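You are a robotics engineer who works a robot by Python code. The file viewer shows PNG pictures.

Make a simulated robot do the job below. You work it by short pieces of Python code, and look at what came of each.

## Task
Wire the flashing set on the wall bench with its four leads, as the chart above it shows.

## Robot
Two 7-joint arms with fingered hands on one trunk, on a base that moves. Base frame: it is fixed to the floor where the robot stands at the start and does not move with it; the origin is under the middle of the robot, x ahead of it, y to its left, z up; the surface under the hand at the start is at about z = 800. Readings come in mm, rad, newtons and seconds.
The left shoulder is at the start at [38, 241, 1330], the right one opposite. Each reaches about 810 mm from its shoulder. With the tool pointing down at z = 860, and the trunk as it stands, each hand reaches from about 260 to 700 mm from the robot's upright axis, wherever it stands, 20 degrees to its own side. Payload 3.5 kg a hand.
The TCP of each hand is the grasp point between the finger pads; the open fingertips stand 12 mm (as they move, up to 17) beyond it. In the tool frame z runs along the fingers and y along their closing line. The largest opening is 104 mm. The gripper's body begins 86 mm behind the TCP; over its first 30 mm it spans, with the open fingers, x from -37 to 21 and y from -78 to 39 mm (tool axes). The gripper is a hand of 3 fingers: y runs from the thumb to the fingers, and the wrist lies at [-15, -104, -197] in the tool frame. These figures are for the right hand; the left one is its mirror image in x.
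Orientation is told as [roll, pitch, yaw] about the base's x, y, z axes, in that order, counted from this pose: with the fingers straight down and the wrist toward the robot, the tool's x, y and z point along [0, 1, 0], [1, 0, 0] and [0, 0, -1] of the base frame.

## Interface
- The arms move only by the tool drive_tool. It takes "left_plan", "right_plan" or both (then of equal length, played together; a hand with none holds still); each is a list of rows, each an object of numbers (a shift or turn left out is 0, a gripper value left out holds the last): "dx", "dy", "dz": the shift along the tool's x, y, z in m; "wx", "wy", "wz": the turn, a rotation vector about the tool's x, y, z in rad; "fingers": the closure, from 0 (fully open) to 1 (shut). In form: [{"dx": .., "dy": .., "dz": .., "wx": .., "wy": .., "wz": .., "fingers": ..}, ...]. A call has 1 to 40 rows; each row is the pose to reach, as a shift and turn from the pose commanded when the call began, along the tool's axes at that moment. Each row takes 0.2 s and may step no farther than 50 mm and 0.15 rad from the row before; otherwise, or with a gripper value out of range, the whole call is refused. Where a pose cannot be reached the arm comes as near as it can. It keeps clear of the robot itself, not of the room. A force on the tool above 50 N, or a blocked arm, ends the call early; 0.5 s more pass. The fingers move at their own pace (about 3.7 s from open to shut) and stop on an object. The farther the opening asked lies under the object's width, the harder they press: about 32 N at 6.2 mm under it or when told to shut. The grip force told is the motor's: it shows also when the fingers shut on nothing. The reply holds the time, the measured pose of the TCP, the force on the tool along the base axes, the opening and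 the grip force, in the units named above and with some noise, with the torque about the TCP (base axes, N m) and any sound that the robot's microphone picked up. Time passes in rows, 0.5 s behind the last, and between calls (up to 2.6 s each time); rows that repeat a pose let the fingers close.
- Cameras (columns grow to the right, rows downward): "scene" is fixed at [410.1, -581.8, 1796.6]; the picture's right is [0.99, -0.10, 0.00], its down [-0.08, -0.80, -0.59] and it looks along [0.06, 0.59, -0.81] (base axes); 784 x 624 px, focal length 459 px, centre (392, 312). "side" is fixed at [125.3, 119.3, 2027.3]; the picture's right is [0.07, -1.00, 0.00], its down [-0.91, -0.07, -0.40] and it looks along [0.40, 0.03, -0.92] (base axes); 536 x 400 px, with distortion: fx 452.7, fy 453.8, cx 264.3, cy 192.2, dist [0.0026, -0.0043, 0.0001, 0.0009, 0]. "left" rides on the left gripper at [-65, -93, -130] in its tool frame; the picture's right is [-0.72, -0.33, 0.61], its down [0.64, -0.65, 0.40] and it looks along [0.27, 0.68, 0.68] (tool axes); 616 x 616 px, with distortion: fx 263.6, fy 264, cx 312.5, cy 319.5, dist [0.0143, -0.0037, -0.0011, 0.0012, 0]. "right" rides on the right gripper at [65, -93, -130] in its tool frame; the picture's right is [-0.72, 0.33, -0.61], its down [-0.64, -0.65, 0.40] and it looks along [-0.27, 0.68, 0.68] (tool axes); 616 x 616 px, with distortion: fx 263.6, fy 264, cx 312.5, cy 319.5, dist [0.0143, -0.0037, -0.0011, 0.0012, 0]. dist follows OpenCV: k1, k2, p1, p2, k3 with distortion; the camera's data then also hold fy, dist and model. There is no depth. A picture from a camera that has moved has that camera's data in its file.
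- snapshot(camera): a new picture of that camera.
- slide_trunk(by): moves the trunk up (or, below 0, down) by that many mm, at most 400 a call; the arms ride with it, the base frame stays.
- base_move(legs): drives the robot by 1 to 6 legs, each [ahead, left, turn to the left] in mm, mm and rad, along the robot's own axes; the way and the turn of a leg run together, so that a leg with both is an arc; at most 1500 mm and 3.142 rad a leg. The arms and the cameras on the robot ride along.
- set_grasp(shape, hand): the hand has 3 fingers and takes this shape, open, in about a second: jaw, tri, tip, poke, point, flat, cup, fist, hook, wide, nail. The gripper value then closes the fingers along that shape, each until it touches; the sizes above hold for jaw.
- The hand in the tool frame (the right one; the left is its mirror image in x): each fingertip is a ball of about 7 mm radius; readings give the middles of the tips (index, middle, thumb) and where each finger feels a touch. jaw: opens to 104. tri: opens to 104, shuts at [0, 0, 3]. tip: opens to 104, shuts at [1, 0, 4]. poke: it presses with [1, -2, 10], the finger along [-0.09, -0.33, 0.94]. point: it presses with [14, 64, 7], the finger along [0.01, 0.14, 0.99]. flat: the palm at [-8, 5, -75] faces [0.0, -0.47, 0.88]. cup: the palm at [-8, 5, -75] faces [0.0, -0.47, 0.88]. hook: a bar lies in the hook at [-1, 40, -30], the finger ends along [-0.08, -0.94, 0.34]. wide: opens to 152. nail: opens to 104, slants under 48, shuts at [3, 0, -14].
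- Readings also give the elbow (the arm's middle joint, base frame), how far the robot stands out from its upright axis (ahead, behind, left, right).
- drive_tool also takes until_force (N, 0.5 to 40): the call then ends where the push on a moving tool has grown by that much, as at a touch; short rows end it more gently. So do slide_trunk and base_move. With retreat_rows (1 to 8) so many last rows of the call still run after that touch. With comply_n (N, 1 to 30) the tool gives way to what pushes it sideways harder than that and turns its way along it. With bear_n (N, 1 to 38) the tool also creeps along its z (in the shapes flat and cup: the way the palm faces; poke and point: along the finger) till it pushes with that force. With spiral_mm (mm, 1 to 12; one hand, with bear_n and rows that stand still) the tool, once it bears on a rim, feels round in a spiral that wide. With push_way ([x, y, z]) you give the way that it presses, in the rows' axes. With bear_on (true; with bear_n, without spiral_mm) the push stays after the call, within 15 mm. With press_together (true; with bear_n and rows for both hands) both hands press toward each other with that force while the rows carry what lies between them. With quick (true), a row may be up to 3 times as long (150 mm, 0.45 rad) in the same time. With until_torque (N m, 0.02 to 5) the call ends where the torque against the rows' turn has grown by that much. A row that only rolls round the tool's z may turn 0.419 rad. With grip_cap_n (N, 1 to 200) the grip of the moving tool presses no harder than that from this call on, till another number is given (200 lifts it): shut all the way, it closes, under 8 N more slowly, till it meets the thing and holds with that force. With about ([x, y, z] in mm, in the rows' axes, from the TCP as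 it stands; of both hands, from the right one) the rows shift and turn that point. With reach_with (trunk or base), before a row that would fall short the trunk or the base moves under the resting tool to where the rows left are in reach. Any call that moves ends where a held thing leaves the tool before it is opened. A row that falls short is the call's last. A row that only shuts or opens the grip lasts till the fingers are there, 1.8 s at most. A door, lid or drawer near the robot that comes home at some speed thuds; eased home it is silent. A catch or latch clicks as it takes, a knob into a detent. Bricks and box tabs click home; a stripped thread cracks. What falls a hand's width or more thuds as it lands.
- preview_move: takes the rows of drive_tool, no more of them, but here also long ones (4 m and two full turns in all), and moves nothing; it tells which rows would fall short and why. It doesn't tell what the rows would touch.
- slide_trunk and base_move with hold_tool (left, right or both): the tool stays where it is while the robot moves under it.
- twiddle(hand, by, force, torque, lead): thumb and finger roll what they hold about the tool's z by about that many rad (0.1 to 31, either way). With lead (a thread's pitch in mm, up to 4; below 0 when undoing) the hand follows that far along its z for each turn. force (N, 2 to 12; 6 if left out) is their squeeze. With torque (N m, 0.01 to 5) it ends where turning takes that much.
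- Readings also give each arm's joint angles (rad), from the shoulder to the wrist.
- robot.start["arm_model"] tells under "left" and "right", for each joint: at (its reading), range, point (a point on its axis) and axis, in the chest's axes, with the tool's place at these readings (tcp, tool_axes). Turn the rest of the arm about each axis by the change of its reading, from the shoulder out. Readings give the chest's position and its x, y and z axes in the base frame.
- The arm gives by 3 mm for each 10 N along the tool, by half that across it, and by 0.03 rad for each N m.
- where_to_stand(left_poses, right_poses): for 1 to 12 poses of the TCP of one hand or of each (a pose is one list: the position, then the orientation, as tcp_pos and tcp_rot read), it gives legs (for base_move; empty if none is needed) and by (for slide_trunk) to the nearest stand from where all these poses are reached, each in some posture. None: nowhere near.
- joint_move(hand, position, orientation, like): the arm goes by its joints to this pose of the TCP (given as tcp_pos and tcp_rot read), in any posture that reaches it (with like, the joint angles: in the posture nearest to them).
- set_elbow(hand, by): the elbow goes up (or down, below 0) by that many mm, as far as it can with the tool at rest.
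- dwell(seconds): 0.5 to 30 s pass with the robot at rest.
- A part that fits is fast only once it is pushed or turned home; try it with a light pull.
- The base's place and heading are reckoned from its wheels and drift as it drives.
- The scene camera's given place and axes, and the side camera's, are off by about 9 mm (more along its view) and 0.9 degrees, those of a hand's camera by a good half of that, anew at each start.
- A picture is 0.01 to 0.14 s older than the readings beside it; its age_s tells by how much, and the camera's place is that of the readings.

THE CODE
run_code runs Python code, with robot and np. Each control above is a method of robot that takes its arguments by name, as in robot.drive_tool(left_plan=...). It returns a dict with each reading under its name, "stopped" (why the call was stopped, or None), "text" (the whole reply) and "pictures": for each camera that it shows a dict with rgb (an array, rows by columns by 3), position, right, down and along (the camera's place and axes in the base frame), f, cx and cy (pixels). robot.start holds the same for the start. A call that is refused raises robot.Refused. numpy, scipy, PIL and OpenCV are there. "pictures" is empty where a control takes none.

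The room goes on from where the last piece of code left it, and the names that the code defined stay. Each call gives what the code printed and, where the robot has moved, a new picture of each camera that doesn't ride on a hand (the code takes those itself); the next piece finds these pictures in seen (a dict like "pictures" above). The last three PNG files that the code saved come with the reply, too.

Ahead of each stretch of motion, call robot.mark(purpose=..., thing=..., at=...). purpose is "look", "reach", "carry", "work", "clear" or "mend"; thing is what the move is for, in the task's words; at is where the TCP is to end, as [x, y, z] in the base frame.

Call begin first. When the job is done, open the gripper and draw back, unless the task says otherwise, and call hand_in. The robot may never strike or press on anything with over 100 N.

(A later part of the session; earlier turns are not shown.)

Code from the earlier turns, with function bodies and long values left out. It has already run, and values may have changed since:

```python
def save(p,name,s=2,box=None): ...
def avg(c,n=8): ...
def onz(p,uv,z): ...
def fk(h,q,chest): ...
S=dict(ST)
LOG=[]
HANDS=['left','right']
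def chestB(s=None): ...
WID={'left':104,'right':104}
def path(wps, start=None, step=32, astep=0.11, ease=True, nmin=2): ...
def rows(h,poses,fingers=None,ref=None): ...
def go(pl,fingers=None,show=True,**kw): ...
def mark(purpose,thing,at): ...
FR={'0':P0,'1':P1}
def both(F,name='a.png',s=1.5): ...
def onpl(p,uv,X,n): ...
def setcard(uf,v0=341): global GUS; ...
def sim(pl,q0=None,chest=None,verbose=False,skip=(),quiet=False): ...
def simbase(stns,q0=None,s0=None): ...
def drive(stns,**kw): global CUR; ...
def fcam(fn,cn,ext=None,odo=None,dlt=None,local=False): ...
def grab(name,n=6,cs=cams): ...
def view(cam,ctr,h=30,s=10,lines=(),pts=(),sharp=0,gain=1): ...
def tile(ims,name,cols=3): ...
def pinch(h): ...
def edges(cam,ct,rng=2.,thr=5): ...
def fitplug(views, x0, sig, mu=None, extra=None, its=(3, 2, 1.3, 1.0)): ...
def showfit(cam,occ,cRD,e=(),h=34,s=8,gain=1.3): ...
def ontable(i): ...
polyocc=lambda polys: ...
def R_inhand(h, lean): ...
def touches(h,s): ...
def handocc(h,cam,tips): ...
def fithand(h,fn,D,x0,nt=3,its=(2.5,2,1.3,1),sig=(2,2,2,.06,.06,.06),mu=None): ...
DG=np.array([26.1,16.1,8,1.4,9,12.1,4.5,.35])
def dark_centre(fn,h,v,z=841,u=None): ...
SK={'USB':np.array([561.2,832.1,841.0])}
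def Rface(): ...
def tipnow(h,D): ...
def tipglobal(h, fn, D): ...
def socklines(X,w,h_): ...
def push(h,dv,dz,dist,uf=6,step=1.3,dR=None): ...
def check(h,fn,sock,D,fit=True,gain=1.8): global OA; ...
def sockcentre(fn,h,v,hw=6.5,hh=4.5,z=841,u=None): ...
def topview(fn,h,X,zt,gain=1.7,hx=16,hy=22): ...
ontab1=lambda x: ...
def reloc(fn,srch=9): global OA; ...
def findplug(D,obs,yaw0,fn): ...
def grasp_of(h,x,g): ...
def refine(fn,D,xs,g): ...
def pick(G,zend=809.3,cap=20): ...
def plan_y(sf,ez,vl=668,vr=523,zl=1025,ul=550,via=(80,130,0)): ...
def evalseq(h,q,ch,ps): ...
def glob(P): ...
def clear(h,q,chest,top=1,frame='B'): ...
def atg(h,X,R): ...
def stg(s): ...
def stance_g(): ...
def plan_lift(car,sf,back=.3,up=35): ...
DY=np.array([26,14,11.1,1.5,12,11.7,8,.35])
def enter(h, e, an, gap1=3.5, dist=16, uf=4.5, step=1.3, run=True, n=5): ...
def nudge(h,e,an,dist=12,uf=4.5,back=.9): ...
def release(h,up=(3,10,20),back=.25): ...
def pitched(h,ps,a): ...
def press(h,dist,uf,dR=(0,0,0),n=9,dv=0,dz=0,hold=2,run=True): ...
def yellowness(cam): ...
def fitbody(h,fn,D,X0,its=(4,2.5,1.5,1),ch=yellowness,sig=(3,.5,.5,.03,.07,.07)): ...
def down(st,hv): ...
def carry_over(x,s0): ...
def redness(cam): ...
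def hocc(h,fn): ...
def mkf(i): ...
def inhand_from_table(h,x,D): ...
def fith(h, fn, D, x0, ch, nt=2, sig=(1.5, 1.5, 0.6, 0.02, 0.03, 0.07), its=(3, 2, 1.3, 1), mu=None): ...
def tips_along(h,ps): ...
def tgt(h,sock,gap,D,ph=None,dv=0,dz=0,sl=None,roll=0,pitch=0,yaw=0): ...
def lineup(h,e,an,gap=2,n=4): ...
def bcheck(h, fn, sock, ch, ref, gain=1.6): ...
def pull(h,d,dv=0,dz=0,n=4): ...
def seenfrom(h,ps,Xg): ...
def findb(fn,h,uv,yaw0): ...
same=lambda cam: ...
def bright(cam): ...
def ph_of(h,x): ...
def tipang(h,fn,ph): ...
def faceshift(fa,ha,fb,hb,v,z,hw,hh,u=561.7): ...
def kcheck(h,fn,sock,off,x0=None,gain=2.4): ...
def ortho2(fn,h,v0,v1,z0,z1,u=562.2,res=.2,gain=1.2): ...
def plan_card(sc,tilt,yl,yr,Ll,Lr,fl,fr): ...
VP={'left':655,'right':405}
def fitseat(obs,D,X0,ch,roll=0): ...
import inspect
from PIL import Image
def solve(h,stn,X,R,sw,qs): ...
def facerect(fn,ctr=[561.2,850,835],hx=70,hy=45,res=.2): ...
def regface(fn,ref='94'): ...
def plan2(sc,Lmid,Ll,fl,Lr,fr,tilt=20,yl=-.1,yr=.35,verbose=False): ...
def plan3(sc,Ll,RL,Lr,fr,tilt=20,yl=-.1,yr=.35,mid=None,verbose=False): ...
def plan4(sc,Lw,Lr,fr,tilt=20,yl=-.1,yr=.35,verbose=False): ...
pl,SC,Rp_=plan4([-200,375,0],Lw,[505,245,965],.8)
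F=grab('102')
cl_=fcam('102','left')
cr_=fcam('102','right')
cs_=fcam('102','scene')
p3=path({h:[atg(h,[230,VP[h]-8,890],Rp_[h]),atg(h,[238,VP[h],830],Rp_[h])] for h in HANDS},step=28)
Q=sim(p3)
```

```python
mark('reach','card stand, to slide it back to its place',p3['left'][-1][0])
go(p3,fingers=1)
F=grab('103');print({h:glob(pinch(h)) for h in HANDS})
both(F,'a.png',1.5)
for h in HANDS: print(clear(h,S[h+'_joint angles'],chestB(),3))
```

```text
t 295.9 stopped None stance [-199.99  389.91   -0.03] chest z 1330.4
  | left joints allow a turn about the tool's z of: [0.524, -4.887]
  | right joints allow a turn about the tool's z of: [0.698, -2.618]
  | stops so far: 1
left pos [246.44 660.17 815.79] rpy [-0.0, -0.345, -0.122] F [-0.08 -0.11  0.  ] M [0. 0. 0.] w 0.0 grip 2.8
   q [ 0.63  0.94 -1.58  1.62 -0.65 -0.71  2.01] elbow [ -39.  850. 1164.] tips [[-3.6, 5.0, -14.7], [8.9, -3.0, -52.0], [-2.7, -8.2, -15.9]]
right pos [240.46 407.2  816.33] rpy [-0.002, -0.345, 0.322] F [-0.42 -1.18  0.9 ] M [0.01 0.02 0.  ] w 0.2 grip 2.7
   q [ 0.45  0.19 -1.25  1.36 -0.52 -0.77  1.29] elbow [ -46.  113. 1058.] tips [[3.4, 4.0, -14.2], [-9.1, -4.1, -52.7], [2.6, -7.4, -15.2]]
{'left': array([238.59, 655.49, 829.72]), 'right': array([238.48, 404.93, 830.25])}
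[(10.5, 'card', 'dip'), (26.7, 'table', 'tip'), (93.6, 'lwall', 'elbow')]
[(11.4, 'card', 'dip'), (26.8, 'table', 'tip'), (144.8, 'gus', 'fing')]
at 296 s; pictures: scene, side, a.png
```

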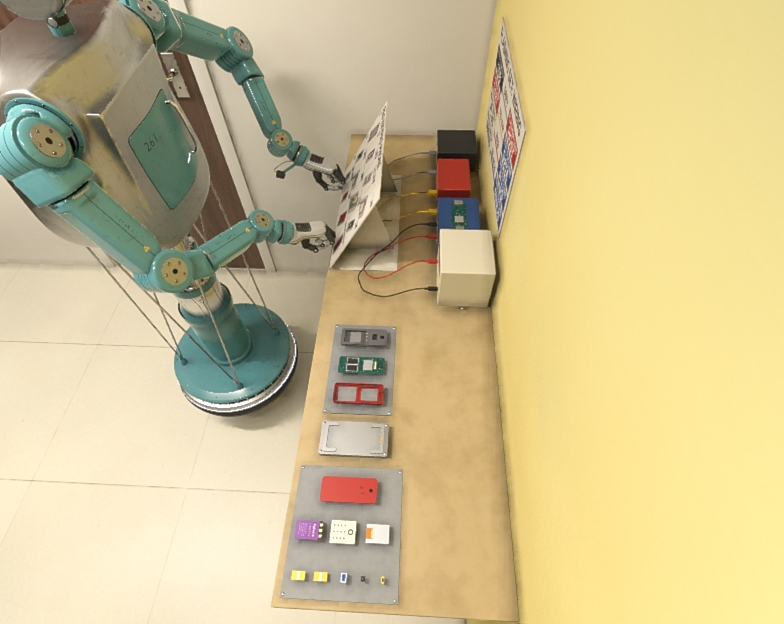

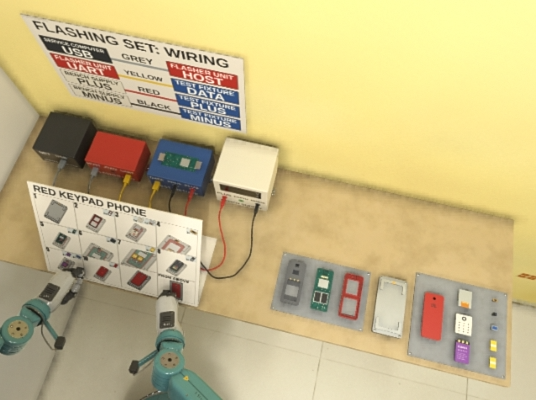

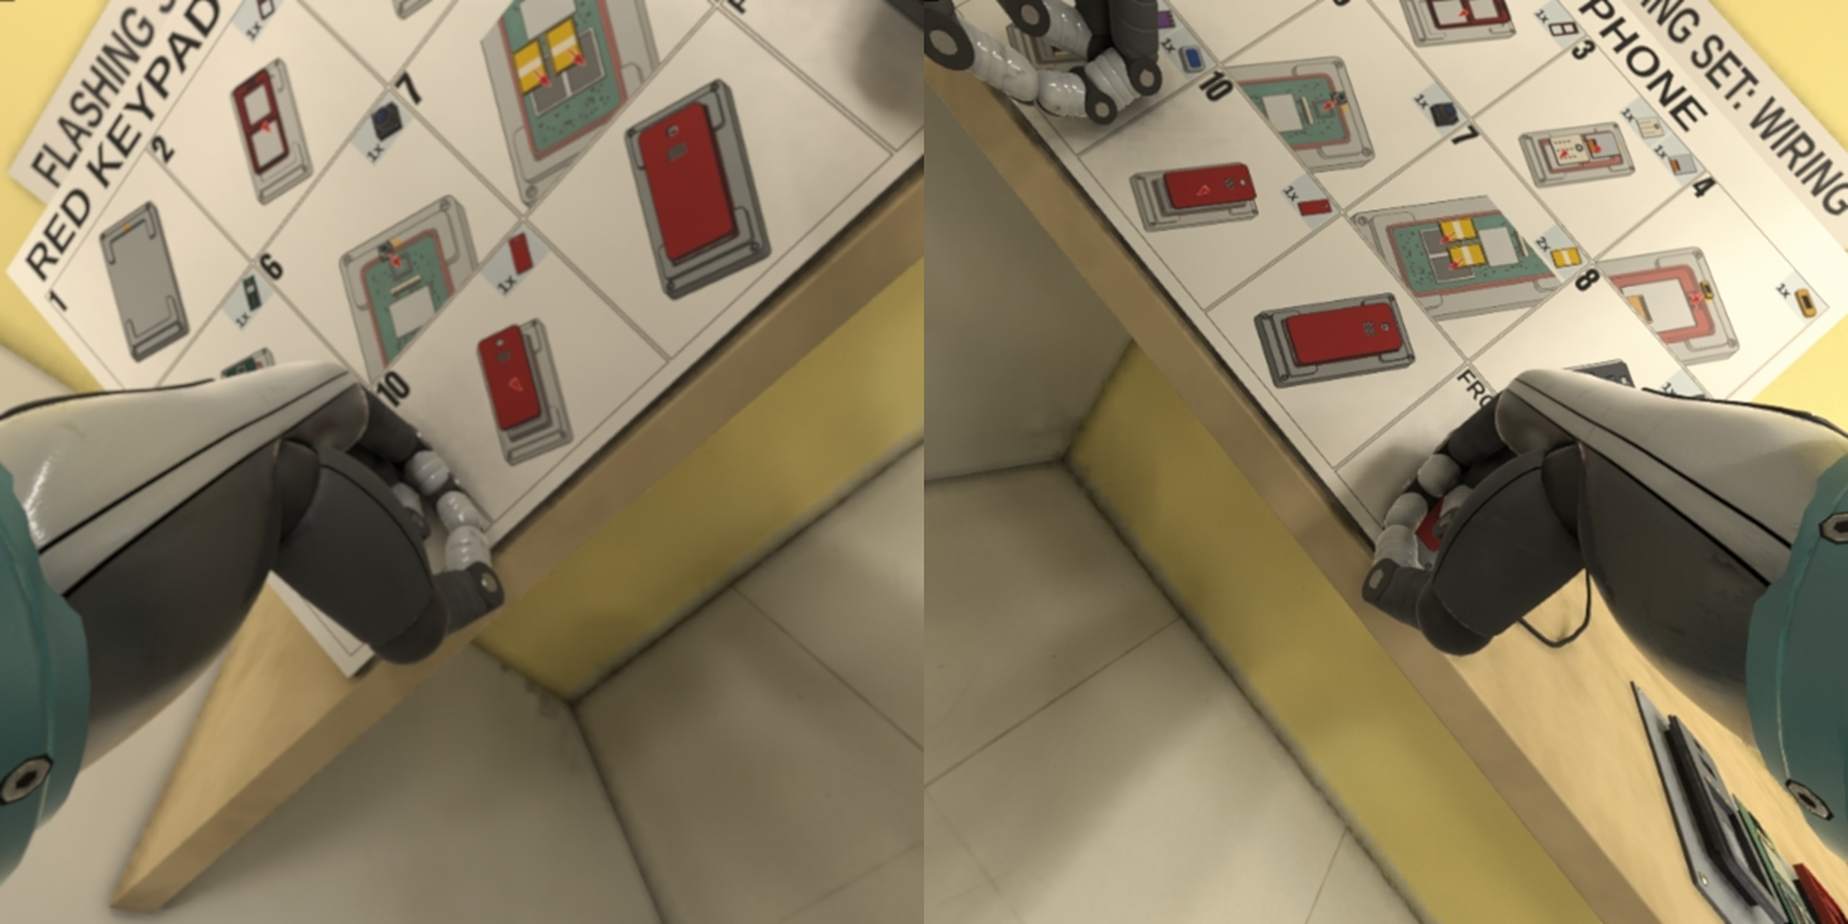

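```python
p4=path({h:[atg(h,[251+d_,VP[h],830],Rp_[h])] for h,d_ in (('left',58),('right',42))},step=6);sim(p4,skip=('card',))
mark('carry','card stand back to its place',p4['left'][-1][0])
go(p4,until_force=8)
F=grab('104');print({h:glob(pinch(h)) for h in HANDS})
both(F,'a.png',1.5)
tile([view(fcam(f,'scene'),(405,215),90,5) for f in ('102','104')],'b.png',2)
tile([view(fcam(f,'side'),(150,215),135,3) for f in ('102','104')],'c.png',2)
```

```text
left 14 rows, unreached 0 margin (0.89, 4, 0) dq 0.02 end q [ 0.75  0.82 -1.56  1.39 -0.56 -0.56  1.98] elbow [  -4.  825. 1155.] [(17.7, 'table', 'thumb', 9), (78.8, 'gus', 'fing', 13), (94.3, 'lwall', 'elbow', 0), (214.8, 'dataplug', 'fing', 13)]
right 14 rows, unreached 0 margin (0.53, 2, 11) dq 0.02 end q [ 0.56  0.13 -1.23  1.16 -0.45 -0.64  1.28] elbow [ -16.  133. 1070.] [(17.7, 'table', 'thumb', 11), (92.6, 'gus', 'fing', 13), (210.6, 'fplug', 'fing', 13), (218.9, 'splug', 'fing', 13)]
arm-arm 143
t 300.0 stopped None stance [-199.99  389.91   -0.03] chest z 1331.3
  | left_touch: [[0.4, 26.2, -16.0], -, -]
  | left joints allow a turn about the tool's z of: [0.524, -2.967]
  | right joints allow a turn about the tool's z of: [0.698, -1.745]
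  | stops so far: 1
left pos [317.15 655.87 818.02] rpy [0.001, -0.354, -0.127] F [-1.48  0.37  1.5 ] M [-0.02 -0.05  0.  ] w 0.0 grip 3.4
   q [ 0.75  0.82 -1.57  1.39 -0.57 -0.56  1.99] elbow [  -3.  821. 1156.] tips [[-4.5, 3.1, -13.9], [8.0, -3.9, -53.1], [-2.7, -8.2, -15.9]]
right pos [295.23 405.12 818.24] rpy [0.001, -0.351, 0.327] F [ 0.13  0.43 -0.6 ] M [-0.    0.01 -0.02] w 0.2 grip 3.7
   q [ 0.56  0.13 -1.24  1.16 -0.45 -0.64  1.29] elbow [ -14.  133. 1073.] tips [[3.4, 4.0, -14.2], [-9.1, -4.1, -52.7], [2.6, -7.4, -15.2]]
{'left': array([309.25, 652.94, 831.9 ]), 'right': array([293.21, 404.09, 832.14])}
view origin 315 125
view origin 315 125
view origin 15 80
view origin 15 80
at 300 s; pictures: scene, side, a.png, b.png, c.png
```

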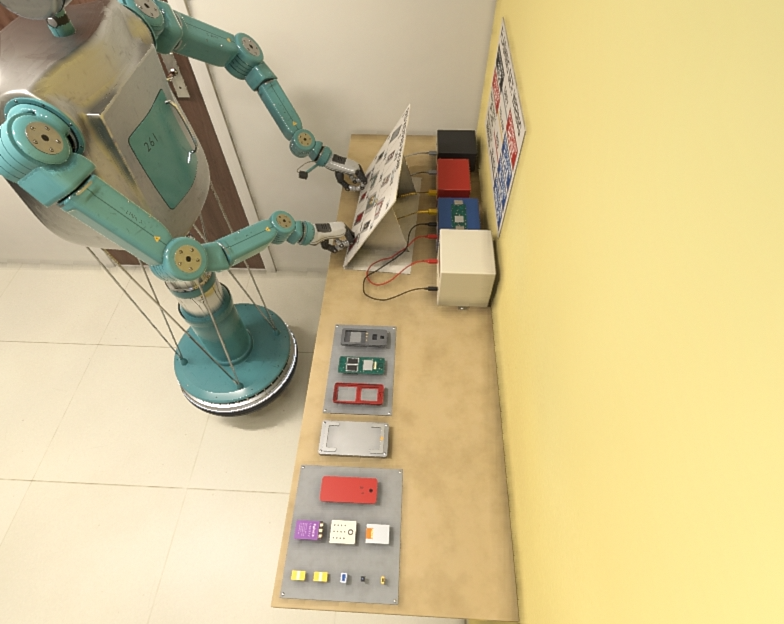

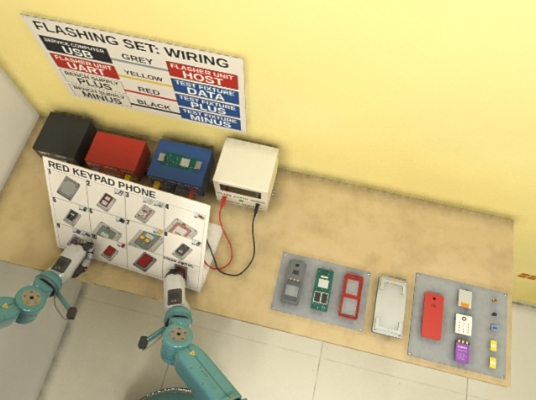

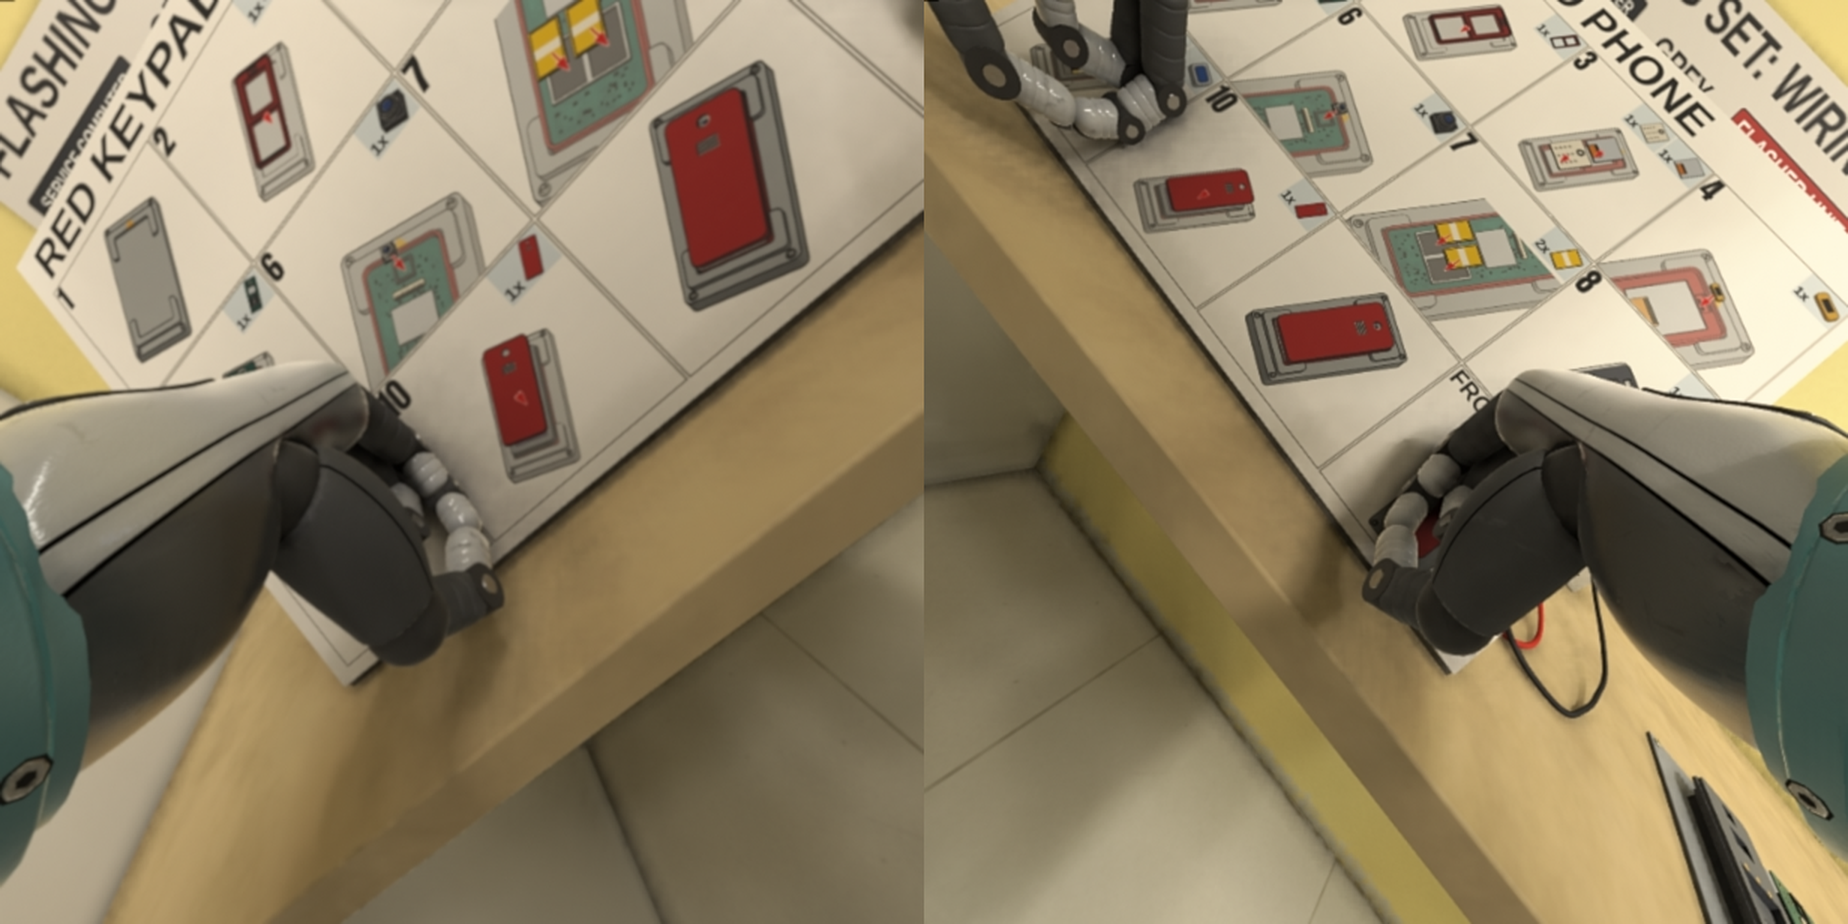

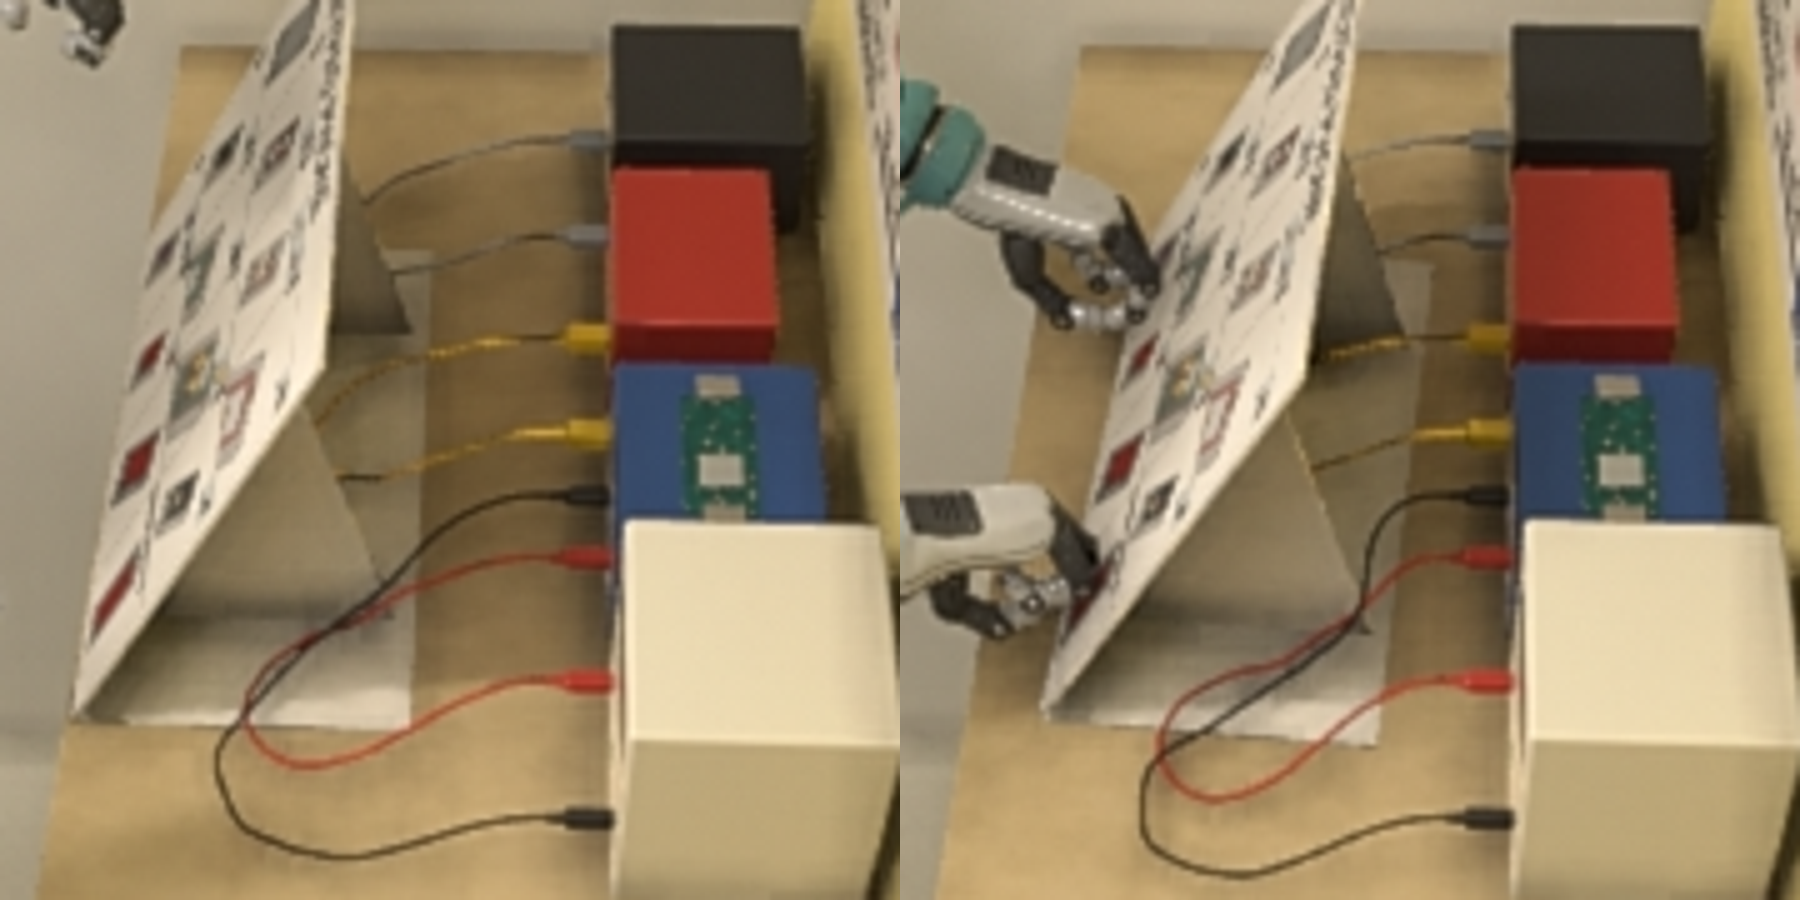

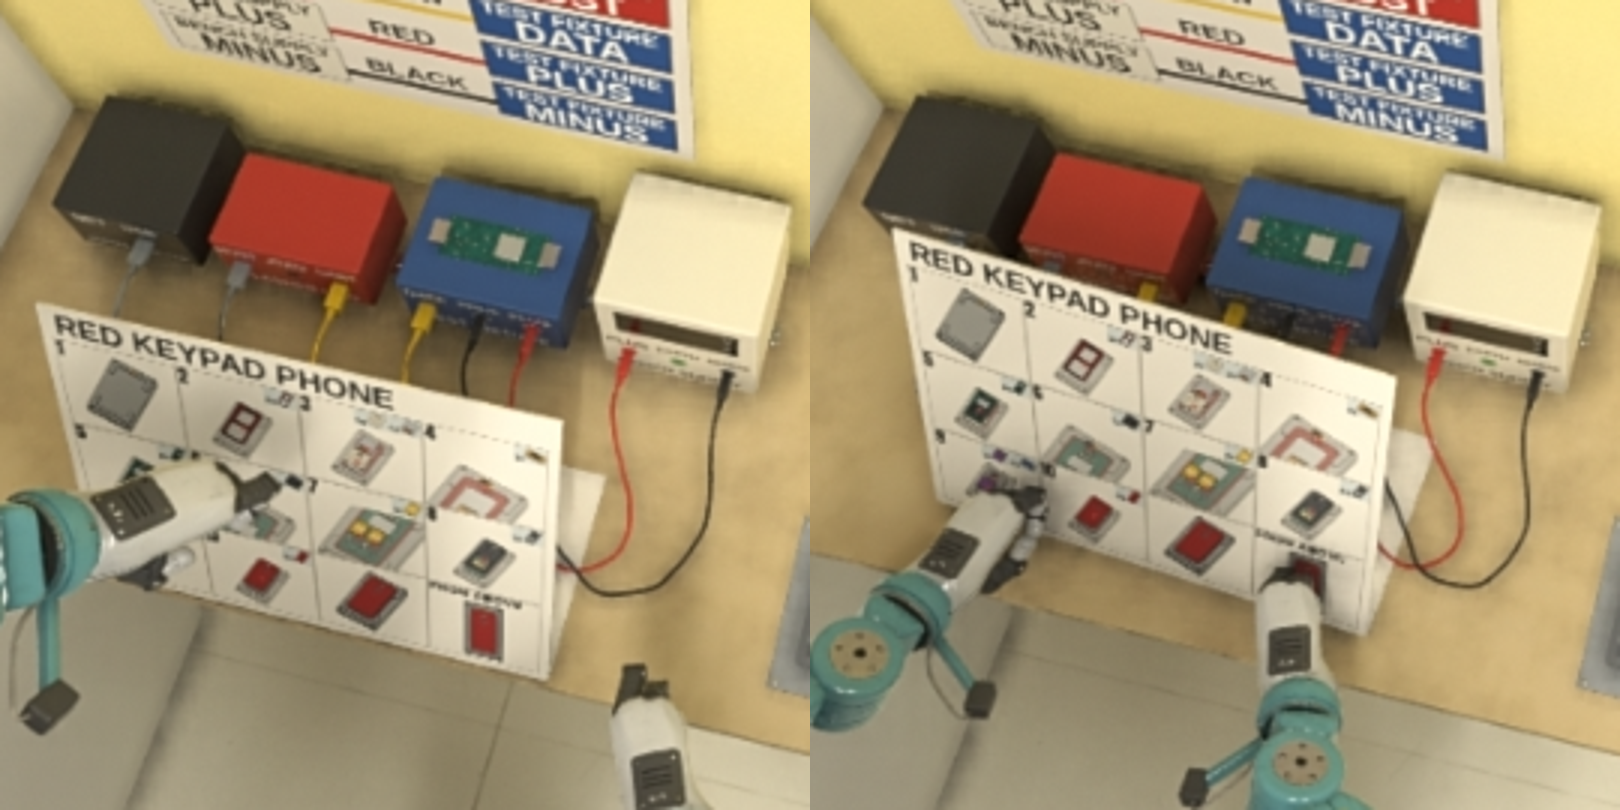

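```python
cl_=fcam('104','left');cr_=fcam('104','right')
print('BL',onz(cl_,(348/1.5,686/1.5),802),'BR',onz(cr_,((1452-924)/1.5,674/1.5),802))
s0=robot.start['pictures'];print(list(s0))
def crop(im,x0,y0,x1,y1,s): return np.array(Image.fromarray(np.asarray(im,np.uint8)).crop((x0,y0,x1,y1)).resize(((x1-x0)*s,(y1-y0)*s),Image.BICUBIC))
a=crop(s0['scene']['rgb'],300,80,520,330,4);b_=crop(F['scene']['rgb'],300,80,520,330,4)
tile([a,b_],'a.png',2)
a=crop(s0['side']['rgb'],0,100,290,330,3);b_=crop(F['side']['rgb'],0,100,290,330,3)
tile([a,b_],'b.png',2)
```

```text
BL [325.62 762.7  802.  ] BR [300.21 338.22 802.  ]
['scene', 'right', 'left', 'side']
at 300 s; pictures: a.png, b.png
```

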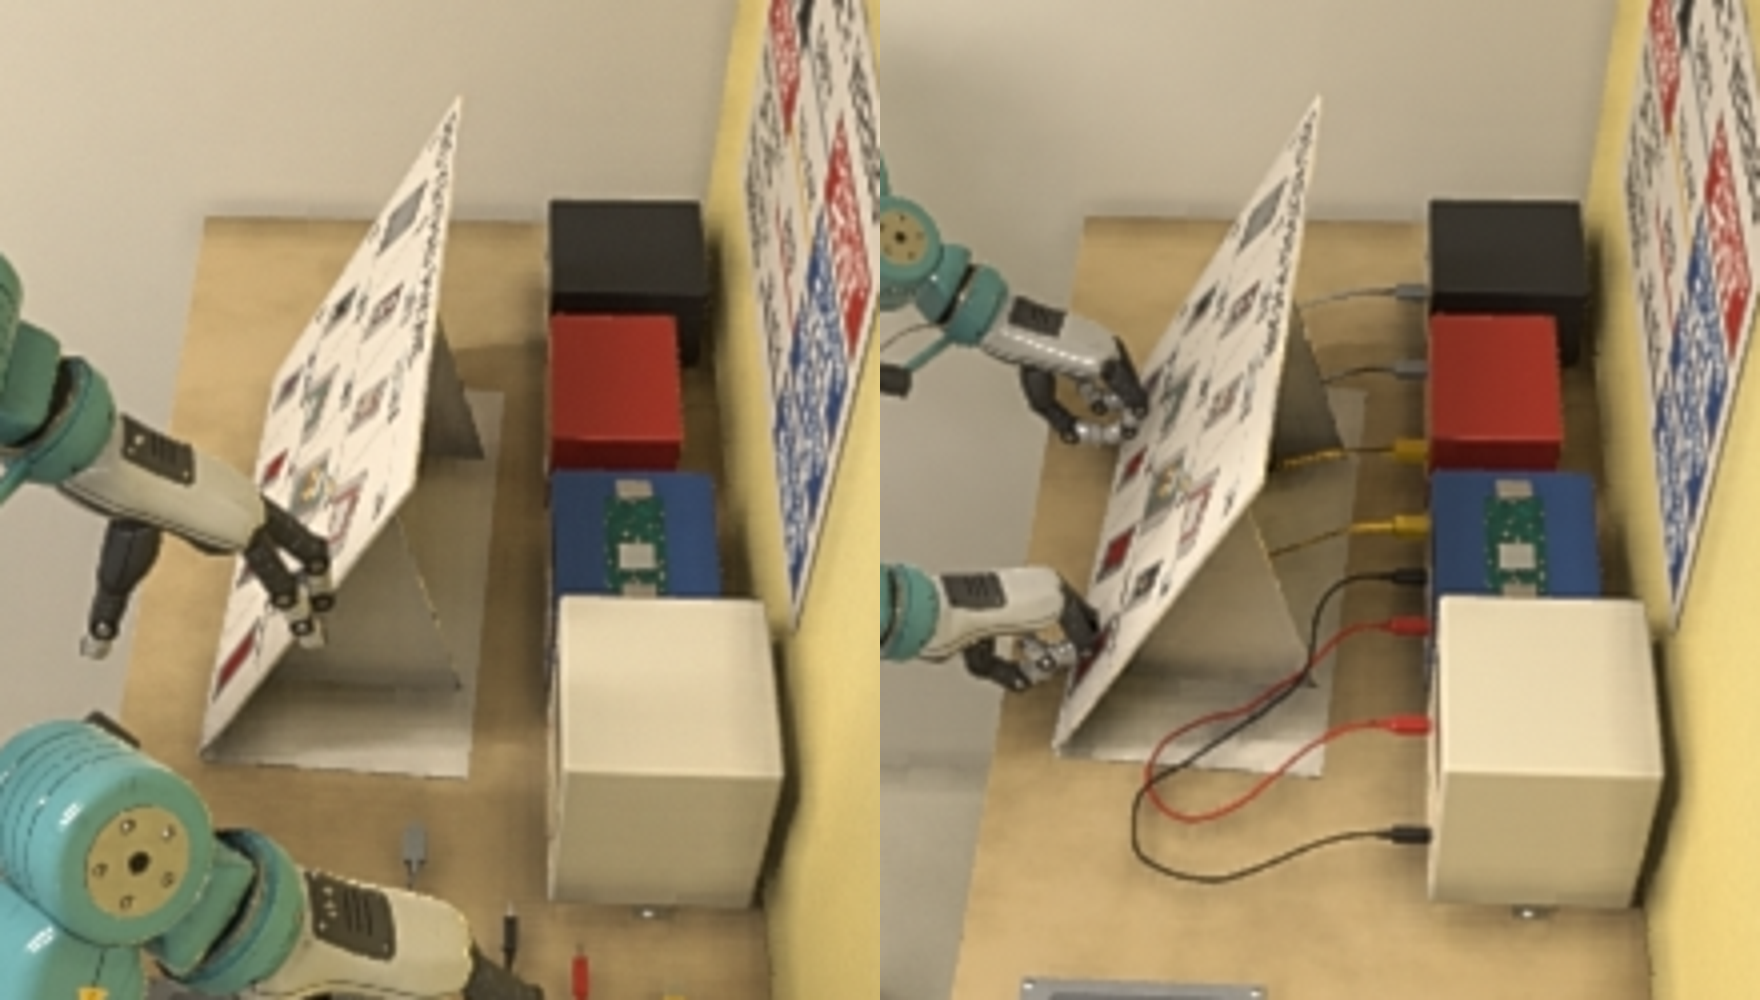

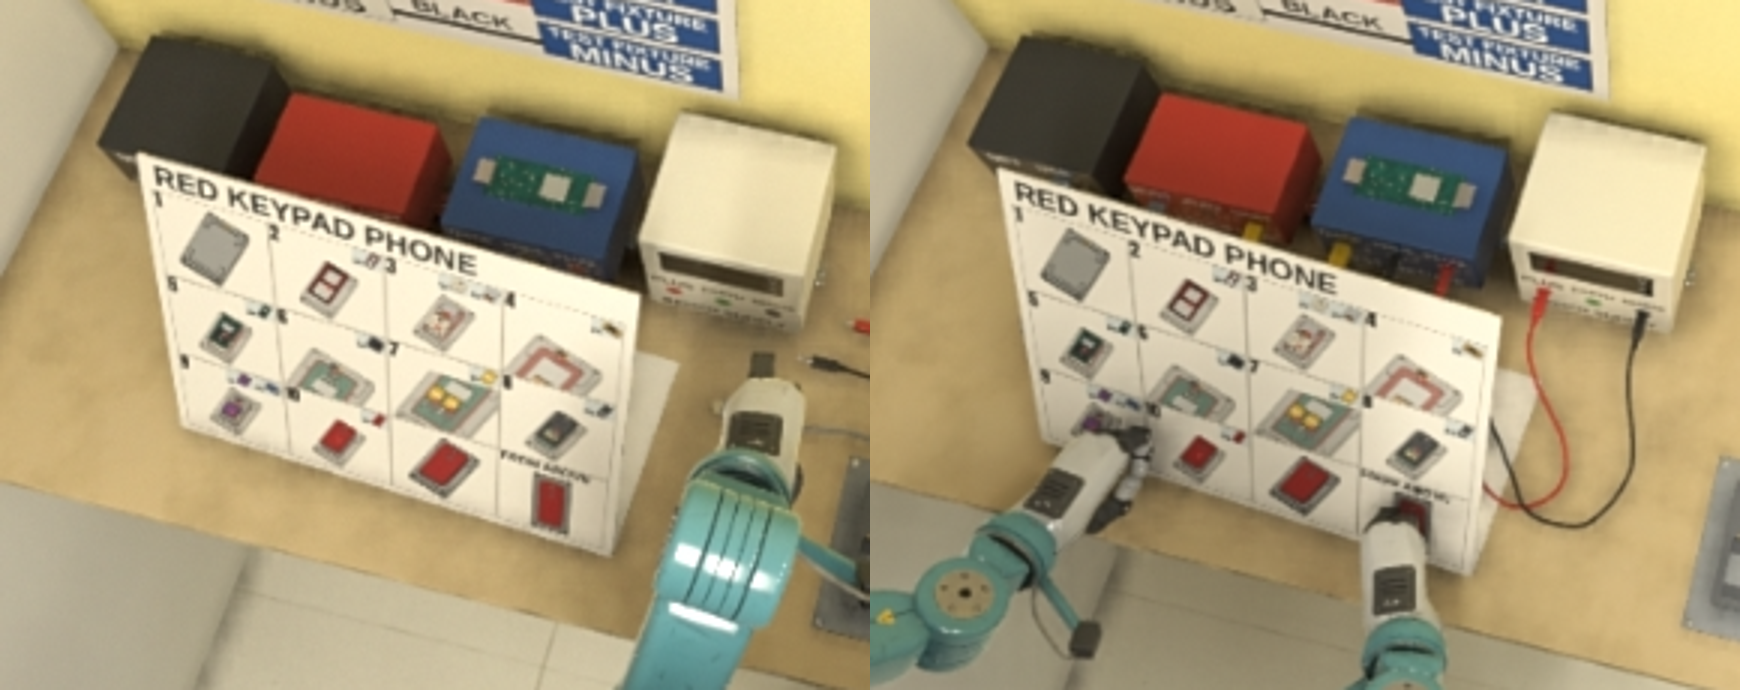

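```python
p5=path({'left':[atg('left',[270,650,850],Rp_['left']),atg('left',[220,640,915],Rp_['left'])],'right':[atg('right',[258,398,850],Rp_['right']),atg('right',[212,370,915],Rp_['right'])]},step=10)
WID.update(left=0,right=0);Q=sim(p5,skip=('card',));n=len(p5['left'])
fg=[1,1,1,1]+[0]*(n-4)
WID.update(left=104,right=104);print([clear(h,Q[h][-1],chestB(),3) for h in HANDS])
for i in range(4,n):
    WID.update(left=min(104,(i-3)*.2*104/3.7*1.3),right=min(104,(i-3)*.2*104/3.7*1.3));print(i,[clear(h,Q[h][i-1],chestB()) for h in HANDS])
print(robot.preview_move(**{h+'_plan':rows(h,ps,fg) for h,ps in p5.items()})['text'])
```

```text
left 15 rows, unreached 0 margin (0.5, 4, 14) dq 0.05 end q [ 0.75  1.12 -1.61  2.01 -0.44 -0.87  1.81] elbow [ -47.  883. 1208.] [(20.5, 'table', 'thumb', 0), (64.0, 'lwall', 'elbow', 14), (81.7, 'gus', 'fing', 0), (217.1, 'dataplug', 'fing', 0)]
right 15 rows, unreached 0 margin (0.54, 2, 0) dq 0.05 end q [ 0.46  0.4  -1.25  1.84 -0.35 -1.02  1.14] elbow [ -50.   50. 1070.] [(20.8, 'table', 'thumb', 0), (94.7, 'gus', 'fing', 0), (214.0, 'fplug', 'fing', 0), (221.7, 'splug', 'fing', 0)]
arm-arm 145
[[(35.9, 'card', 'dip'), (64.0, 'lwall', 'elbow'), (104.3, 'gus', 'fing')], [(46.0, 'card', 'dip'), (111.3, 'gus', 'fing'), (127.5, 'table', 'mid')]]
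4 [(-7.6, 'card', 'fing'), (-9.1, 'card', 'dip')]
5 [(-11.0, 'card', 'fing'), (-2.7, 'card', 'dip')]
6 [(-8.0, 'card', 'dip'), (3.4, 'card', 'dip')]
7 [(-1.4, 'card', 'dip'), (9.5, 'card', 'dip')]
8 [(5.2, 'card', 'dip'), (15.8, 'card', 'dip')]
9 [(11.8, 'card', 'dip'), (22.1, 'card', 'dip')]
10 [(18.4, 'card', 'dip'), (28.4, 'card', 'dip')]
11 [(24.9, 'card', 'dip'), (34.7, 'card', 'dip')]
12 [(31.3, 'card', 'dip'), (40.9, 'card', 'dip')]
13 [(37.5, 'card', 'dip'), (47.1, 'card', 'dip')]
14 [(41.0, 'card', 'dip'), (50.6, 'card', 'dip')]
every row is in reach
left fingertips at the last pose, as now bent (base frame): [[324.0, 598.0, 914.0], [309.0, 616.0, 949.0], [314.0, 603.0, 912.0]]
right fingertips at the last pose, as now bent (base frame): [[269.0, 339.0, 914.0], [250.0, 322.0, 948.0], [257.0, 335.0, 911.0]]
at 300 s; pictures: scene, side
```

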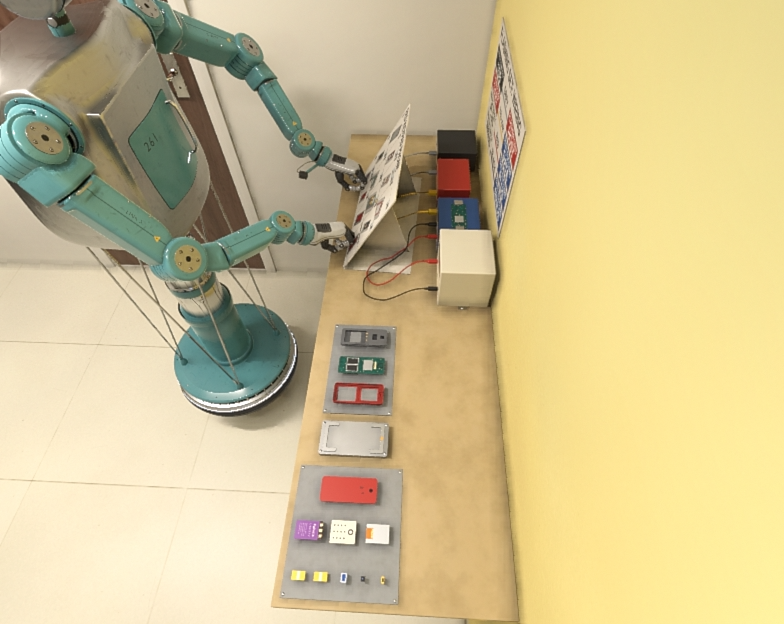

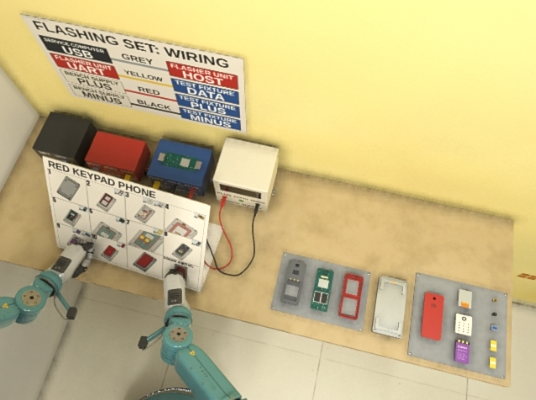

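```python
mark('clear','card stand',p5['left'][-1][0])
p6={h:ps+[ps[-1]]*3 for h,ps in p5.items()}
go(p6,fingers=[1,1,1]+[0]*n)
setcard(300)
F=grab('105');print({h:glob(pinch(h)) for h in HANDS})
both(F,'c.png',1.5)
sc_=avg('scene',10)['rgb']
a=crop(FR['102']['scene']['rgb'],380,135,470,305,7);b_=crop(sc_,380,135,470,305,7)
tile([a,b_],'a.png',2)
a=crop(s0['scene']['rgb'],260,80,540,624,2);b_=crop(sc_,260,80,540,624,2)
tile([a,b_],'b.png',2)
print([ (l['time'],[x for x in l['text'].split('\n') if 'heard' in x]) for l in LOG if 'heard' in l['text']])
```

```text
t 303.7 stopped None stance [-199.99  389.91   -0.03] chest z 1331.0
  | left_mean force: [0.06, 0.2, 0.12]
  | right_mean force: [-0.15, 0.25, -0.35]
  | left joints allow a turn about the tool's z of: [5.411, -2.269]
  | right joints allow a turn about the tool's z of: [1.047, -1.571]
  | stops so far: 1
left pos [228.23 645.39 899.46] rpy [0.0, -0.344, -0.127] F [ 0.38  0.16 -0.1 ] M [ 0.03 -0.04 -0.01] w 102.0 grip 0.1
   q [ 0.74  1.11 -1.6   2.   -0.43 -0.86  1.8 ] elbow [ -48.  884. 1210.] tips [[0.6, 58.0, 2.7], [9.5, -4.0, -47.3], [-0.4, -60.3, 2.4]]
right pos [213.26 373.54 898.24] rpy [0.001, -0.35, 0.326] F [0.28 0.15 0.5 ] M [0.01 0.   0.01] w 98.3 grip 0.0
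   q [ 0.47  0.41 -1.27  1.83 -0.35 -1.02  1.15] elbow [ -49.   48. 1072.] tips [[0.0, 59.3, 2.0], [-9.3, -4.4, -47.3], [0.2, -59.9, 0.9]]
{'left': array([220.75, 640.29, 913.39]), 'right': array([212.05, 370.52, 912.14])}
[(74.4, ['heard: snap']), (87.4, ['heard: snap']), (126.0, ['heard: snap']), (150.5, ['heard: snap']), (186.8, ['heard: snap']), (199.9, ['heard: snap']), (235.0, ['heard: snap']), (248.4, ['heard: snap'])]
at 304 s; pictures: scene, side, c.png, a.png, b.png
```

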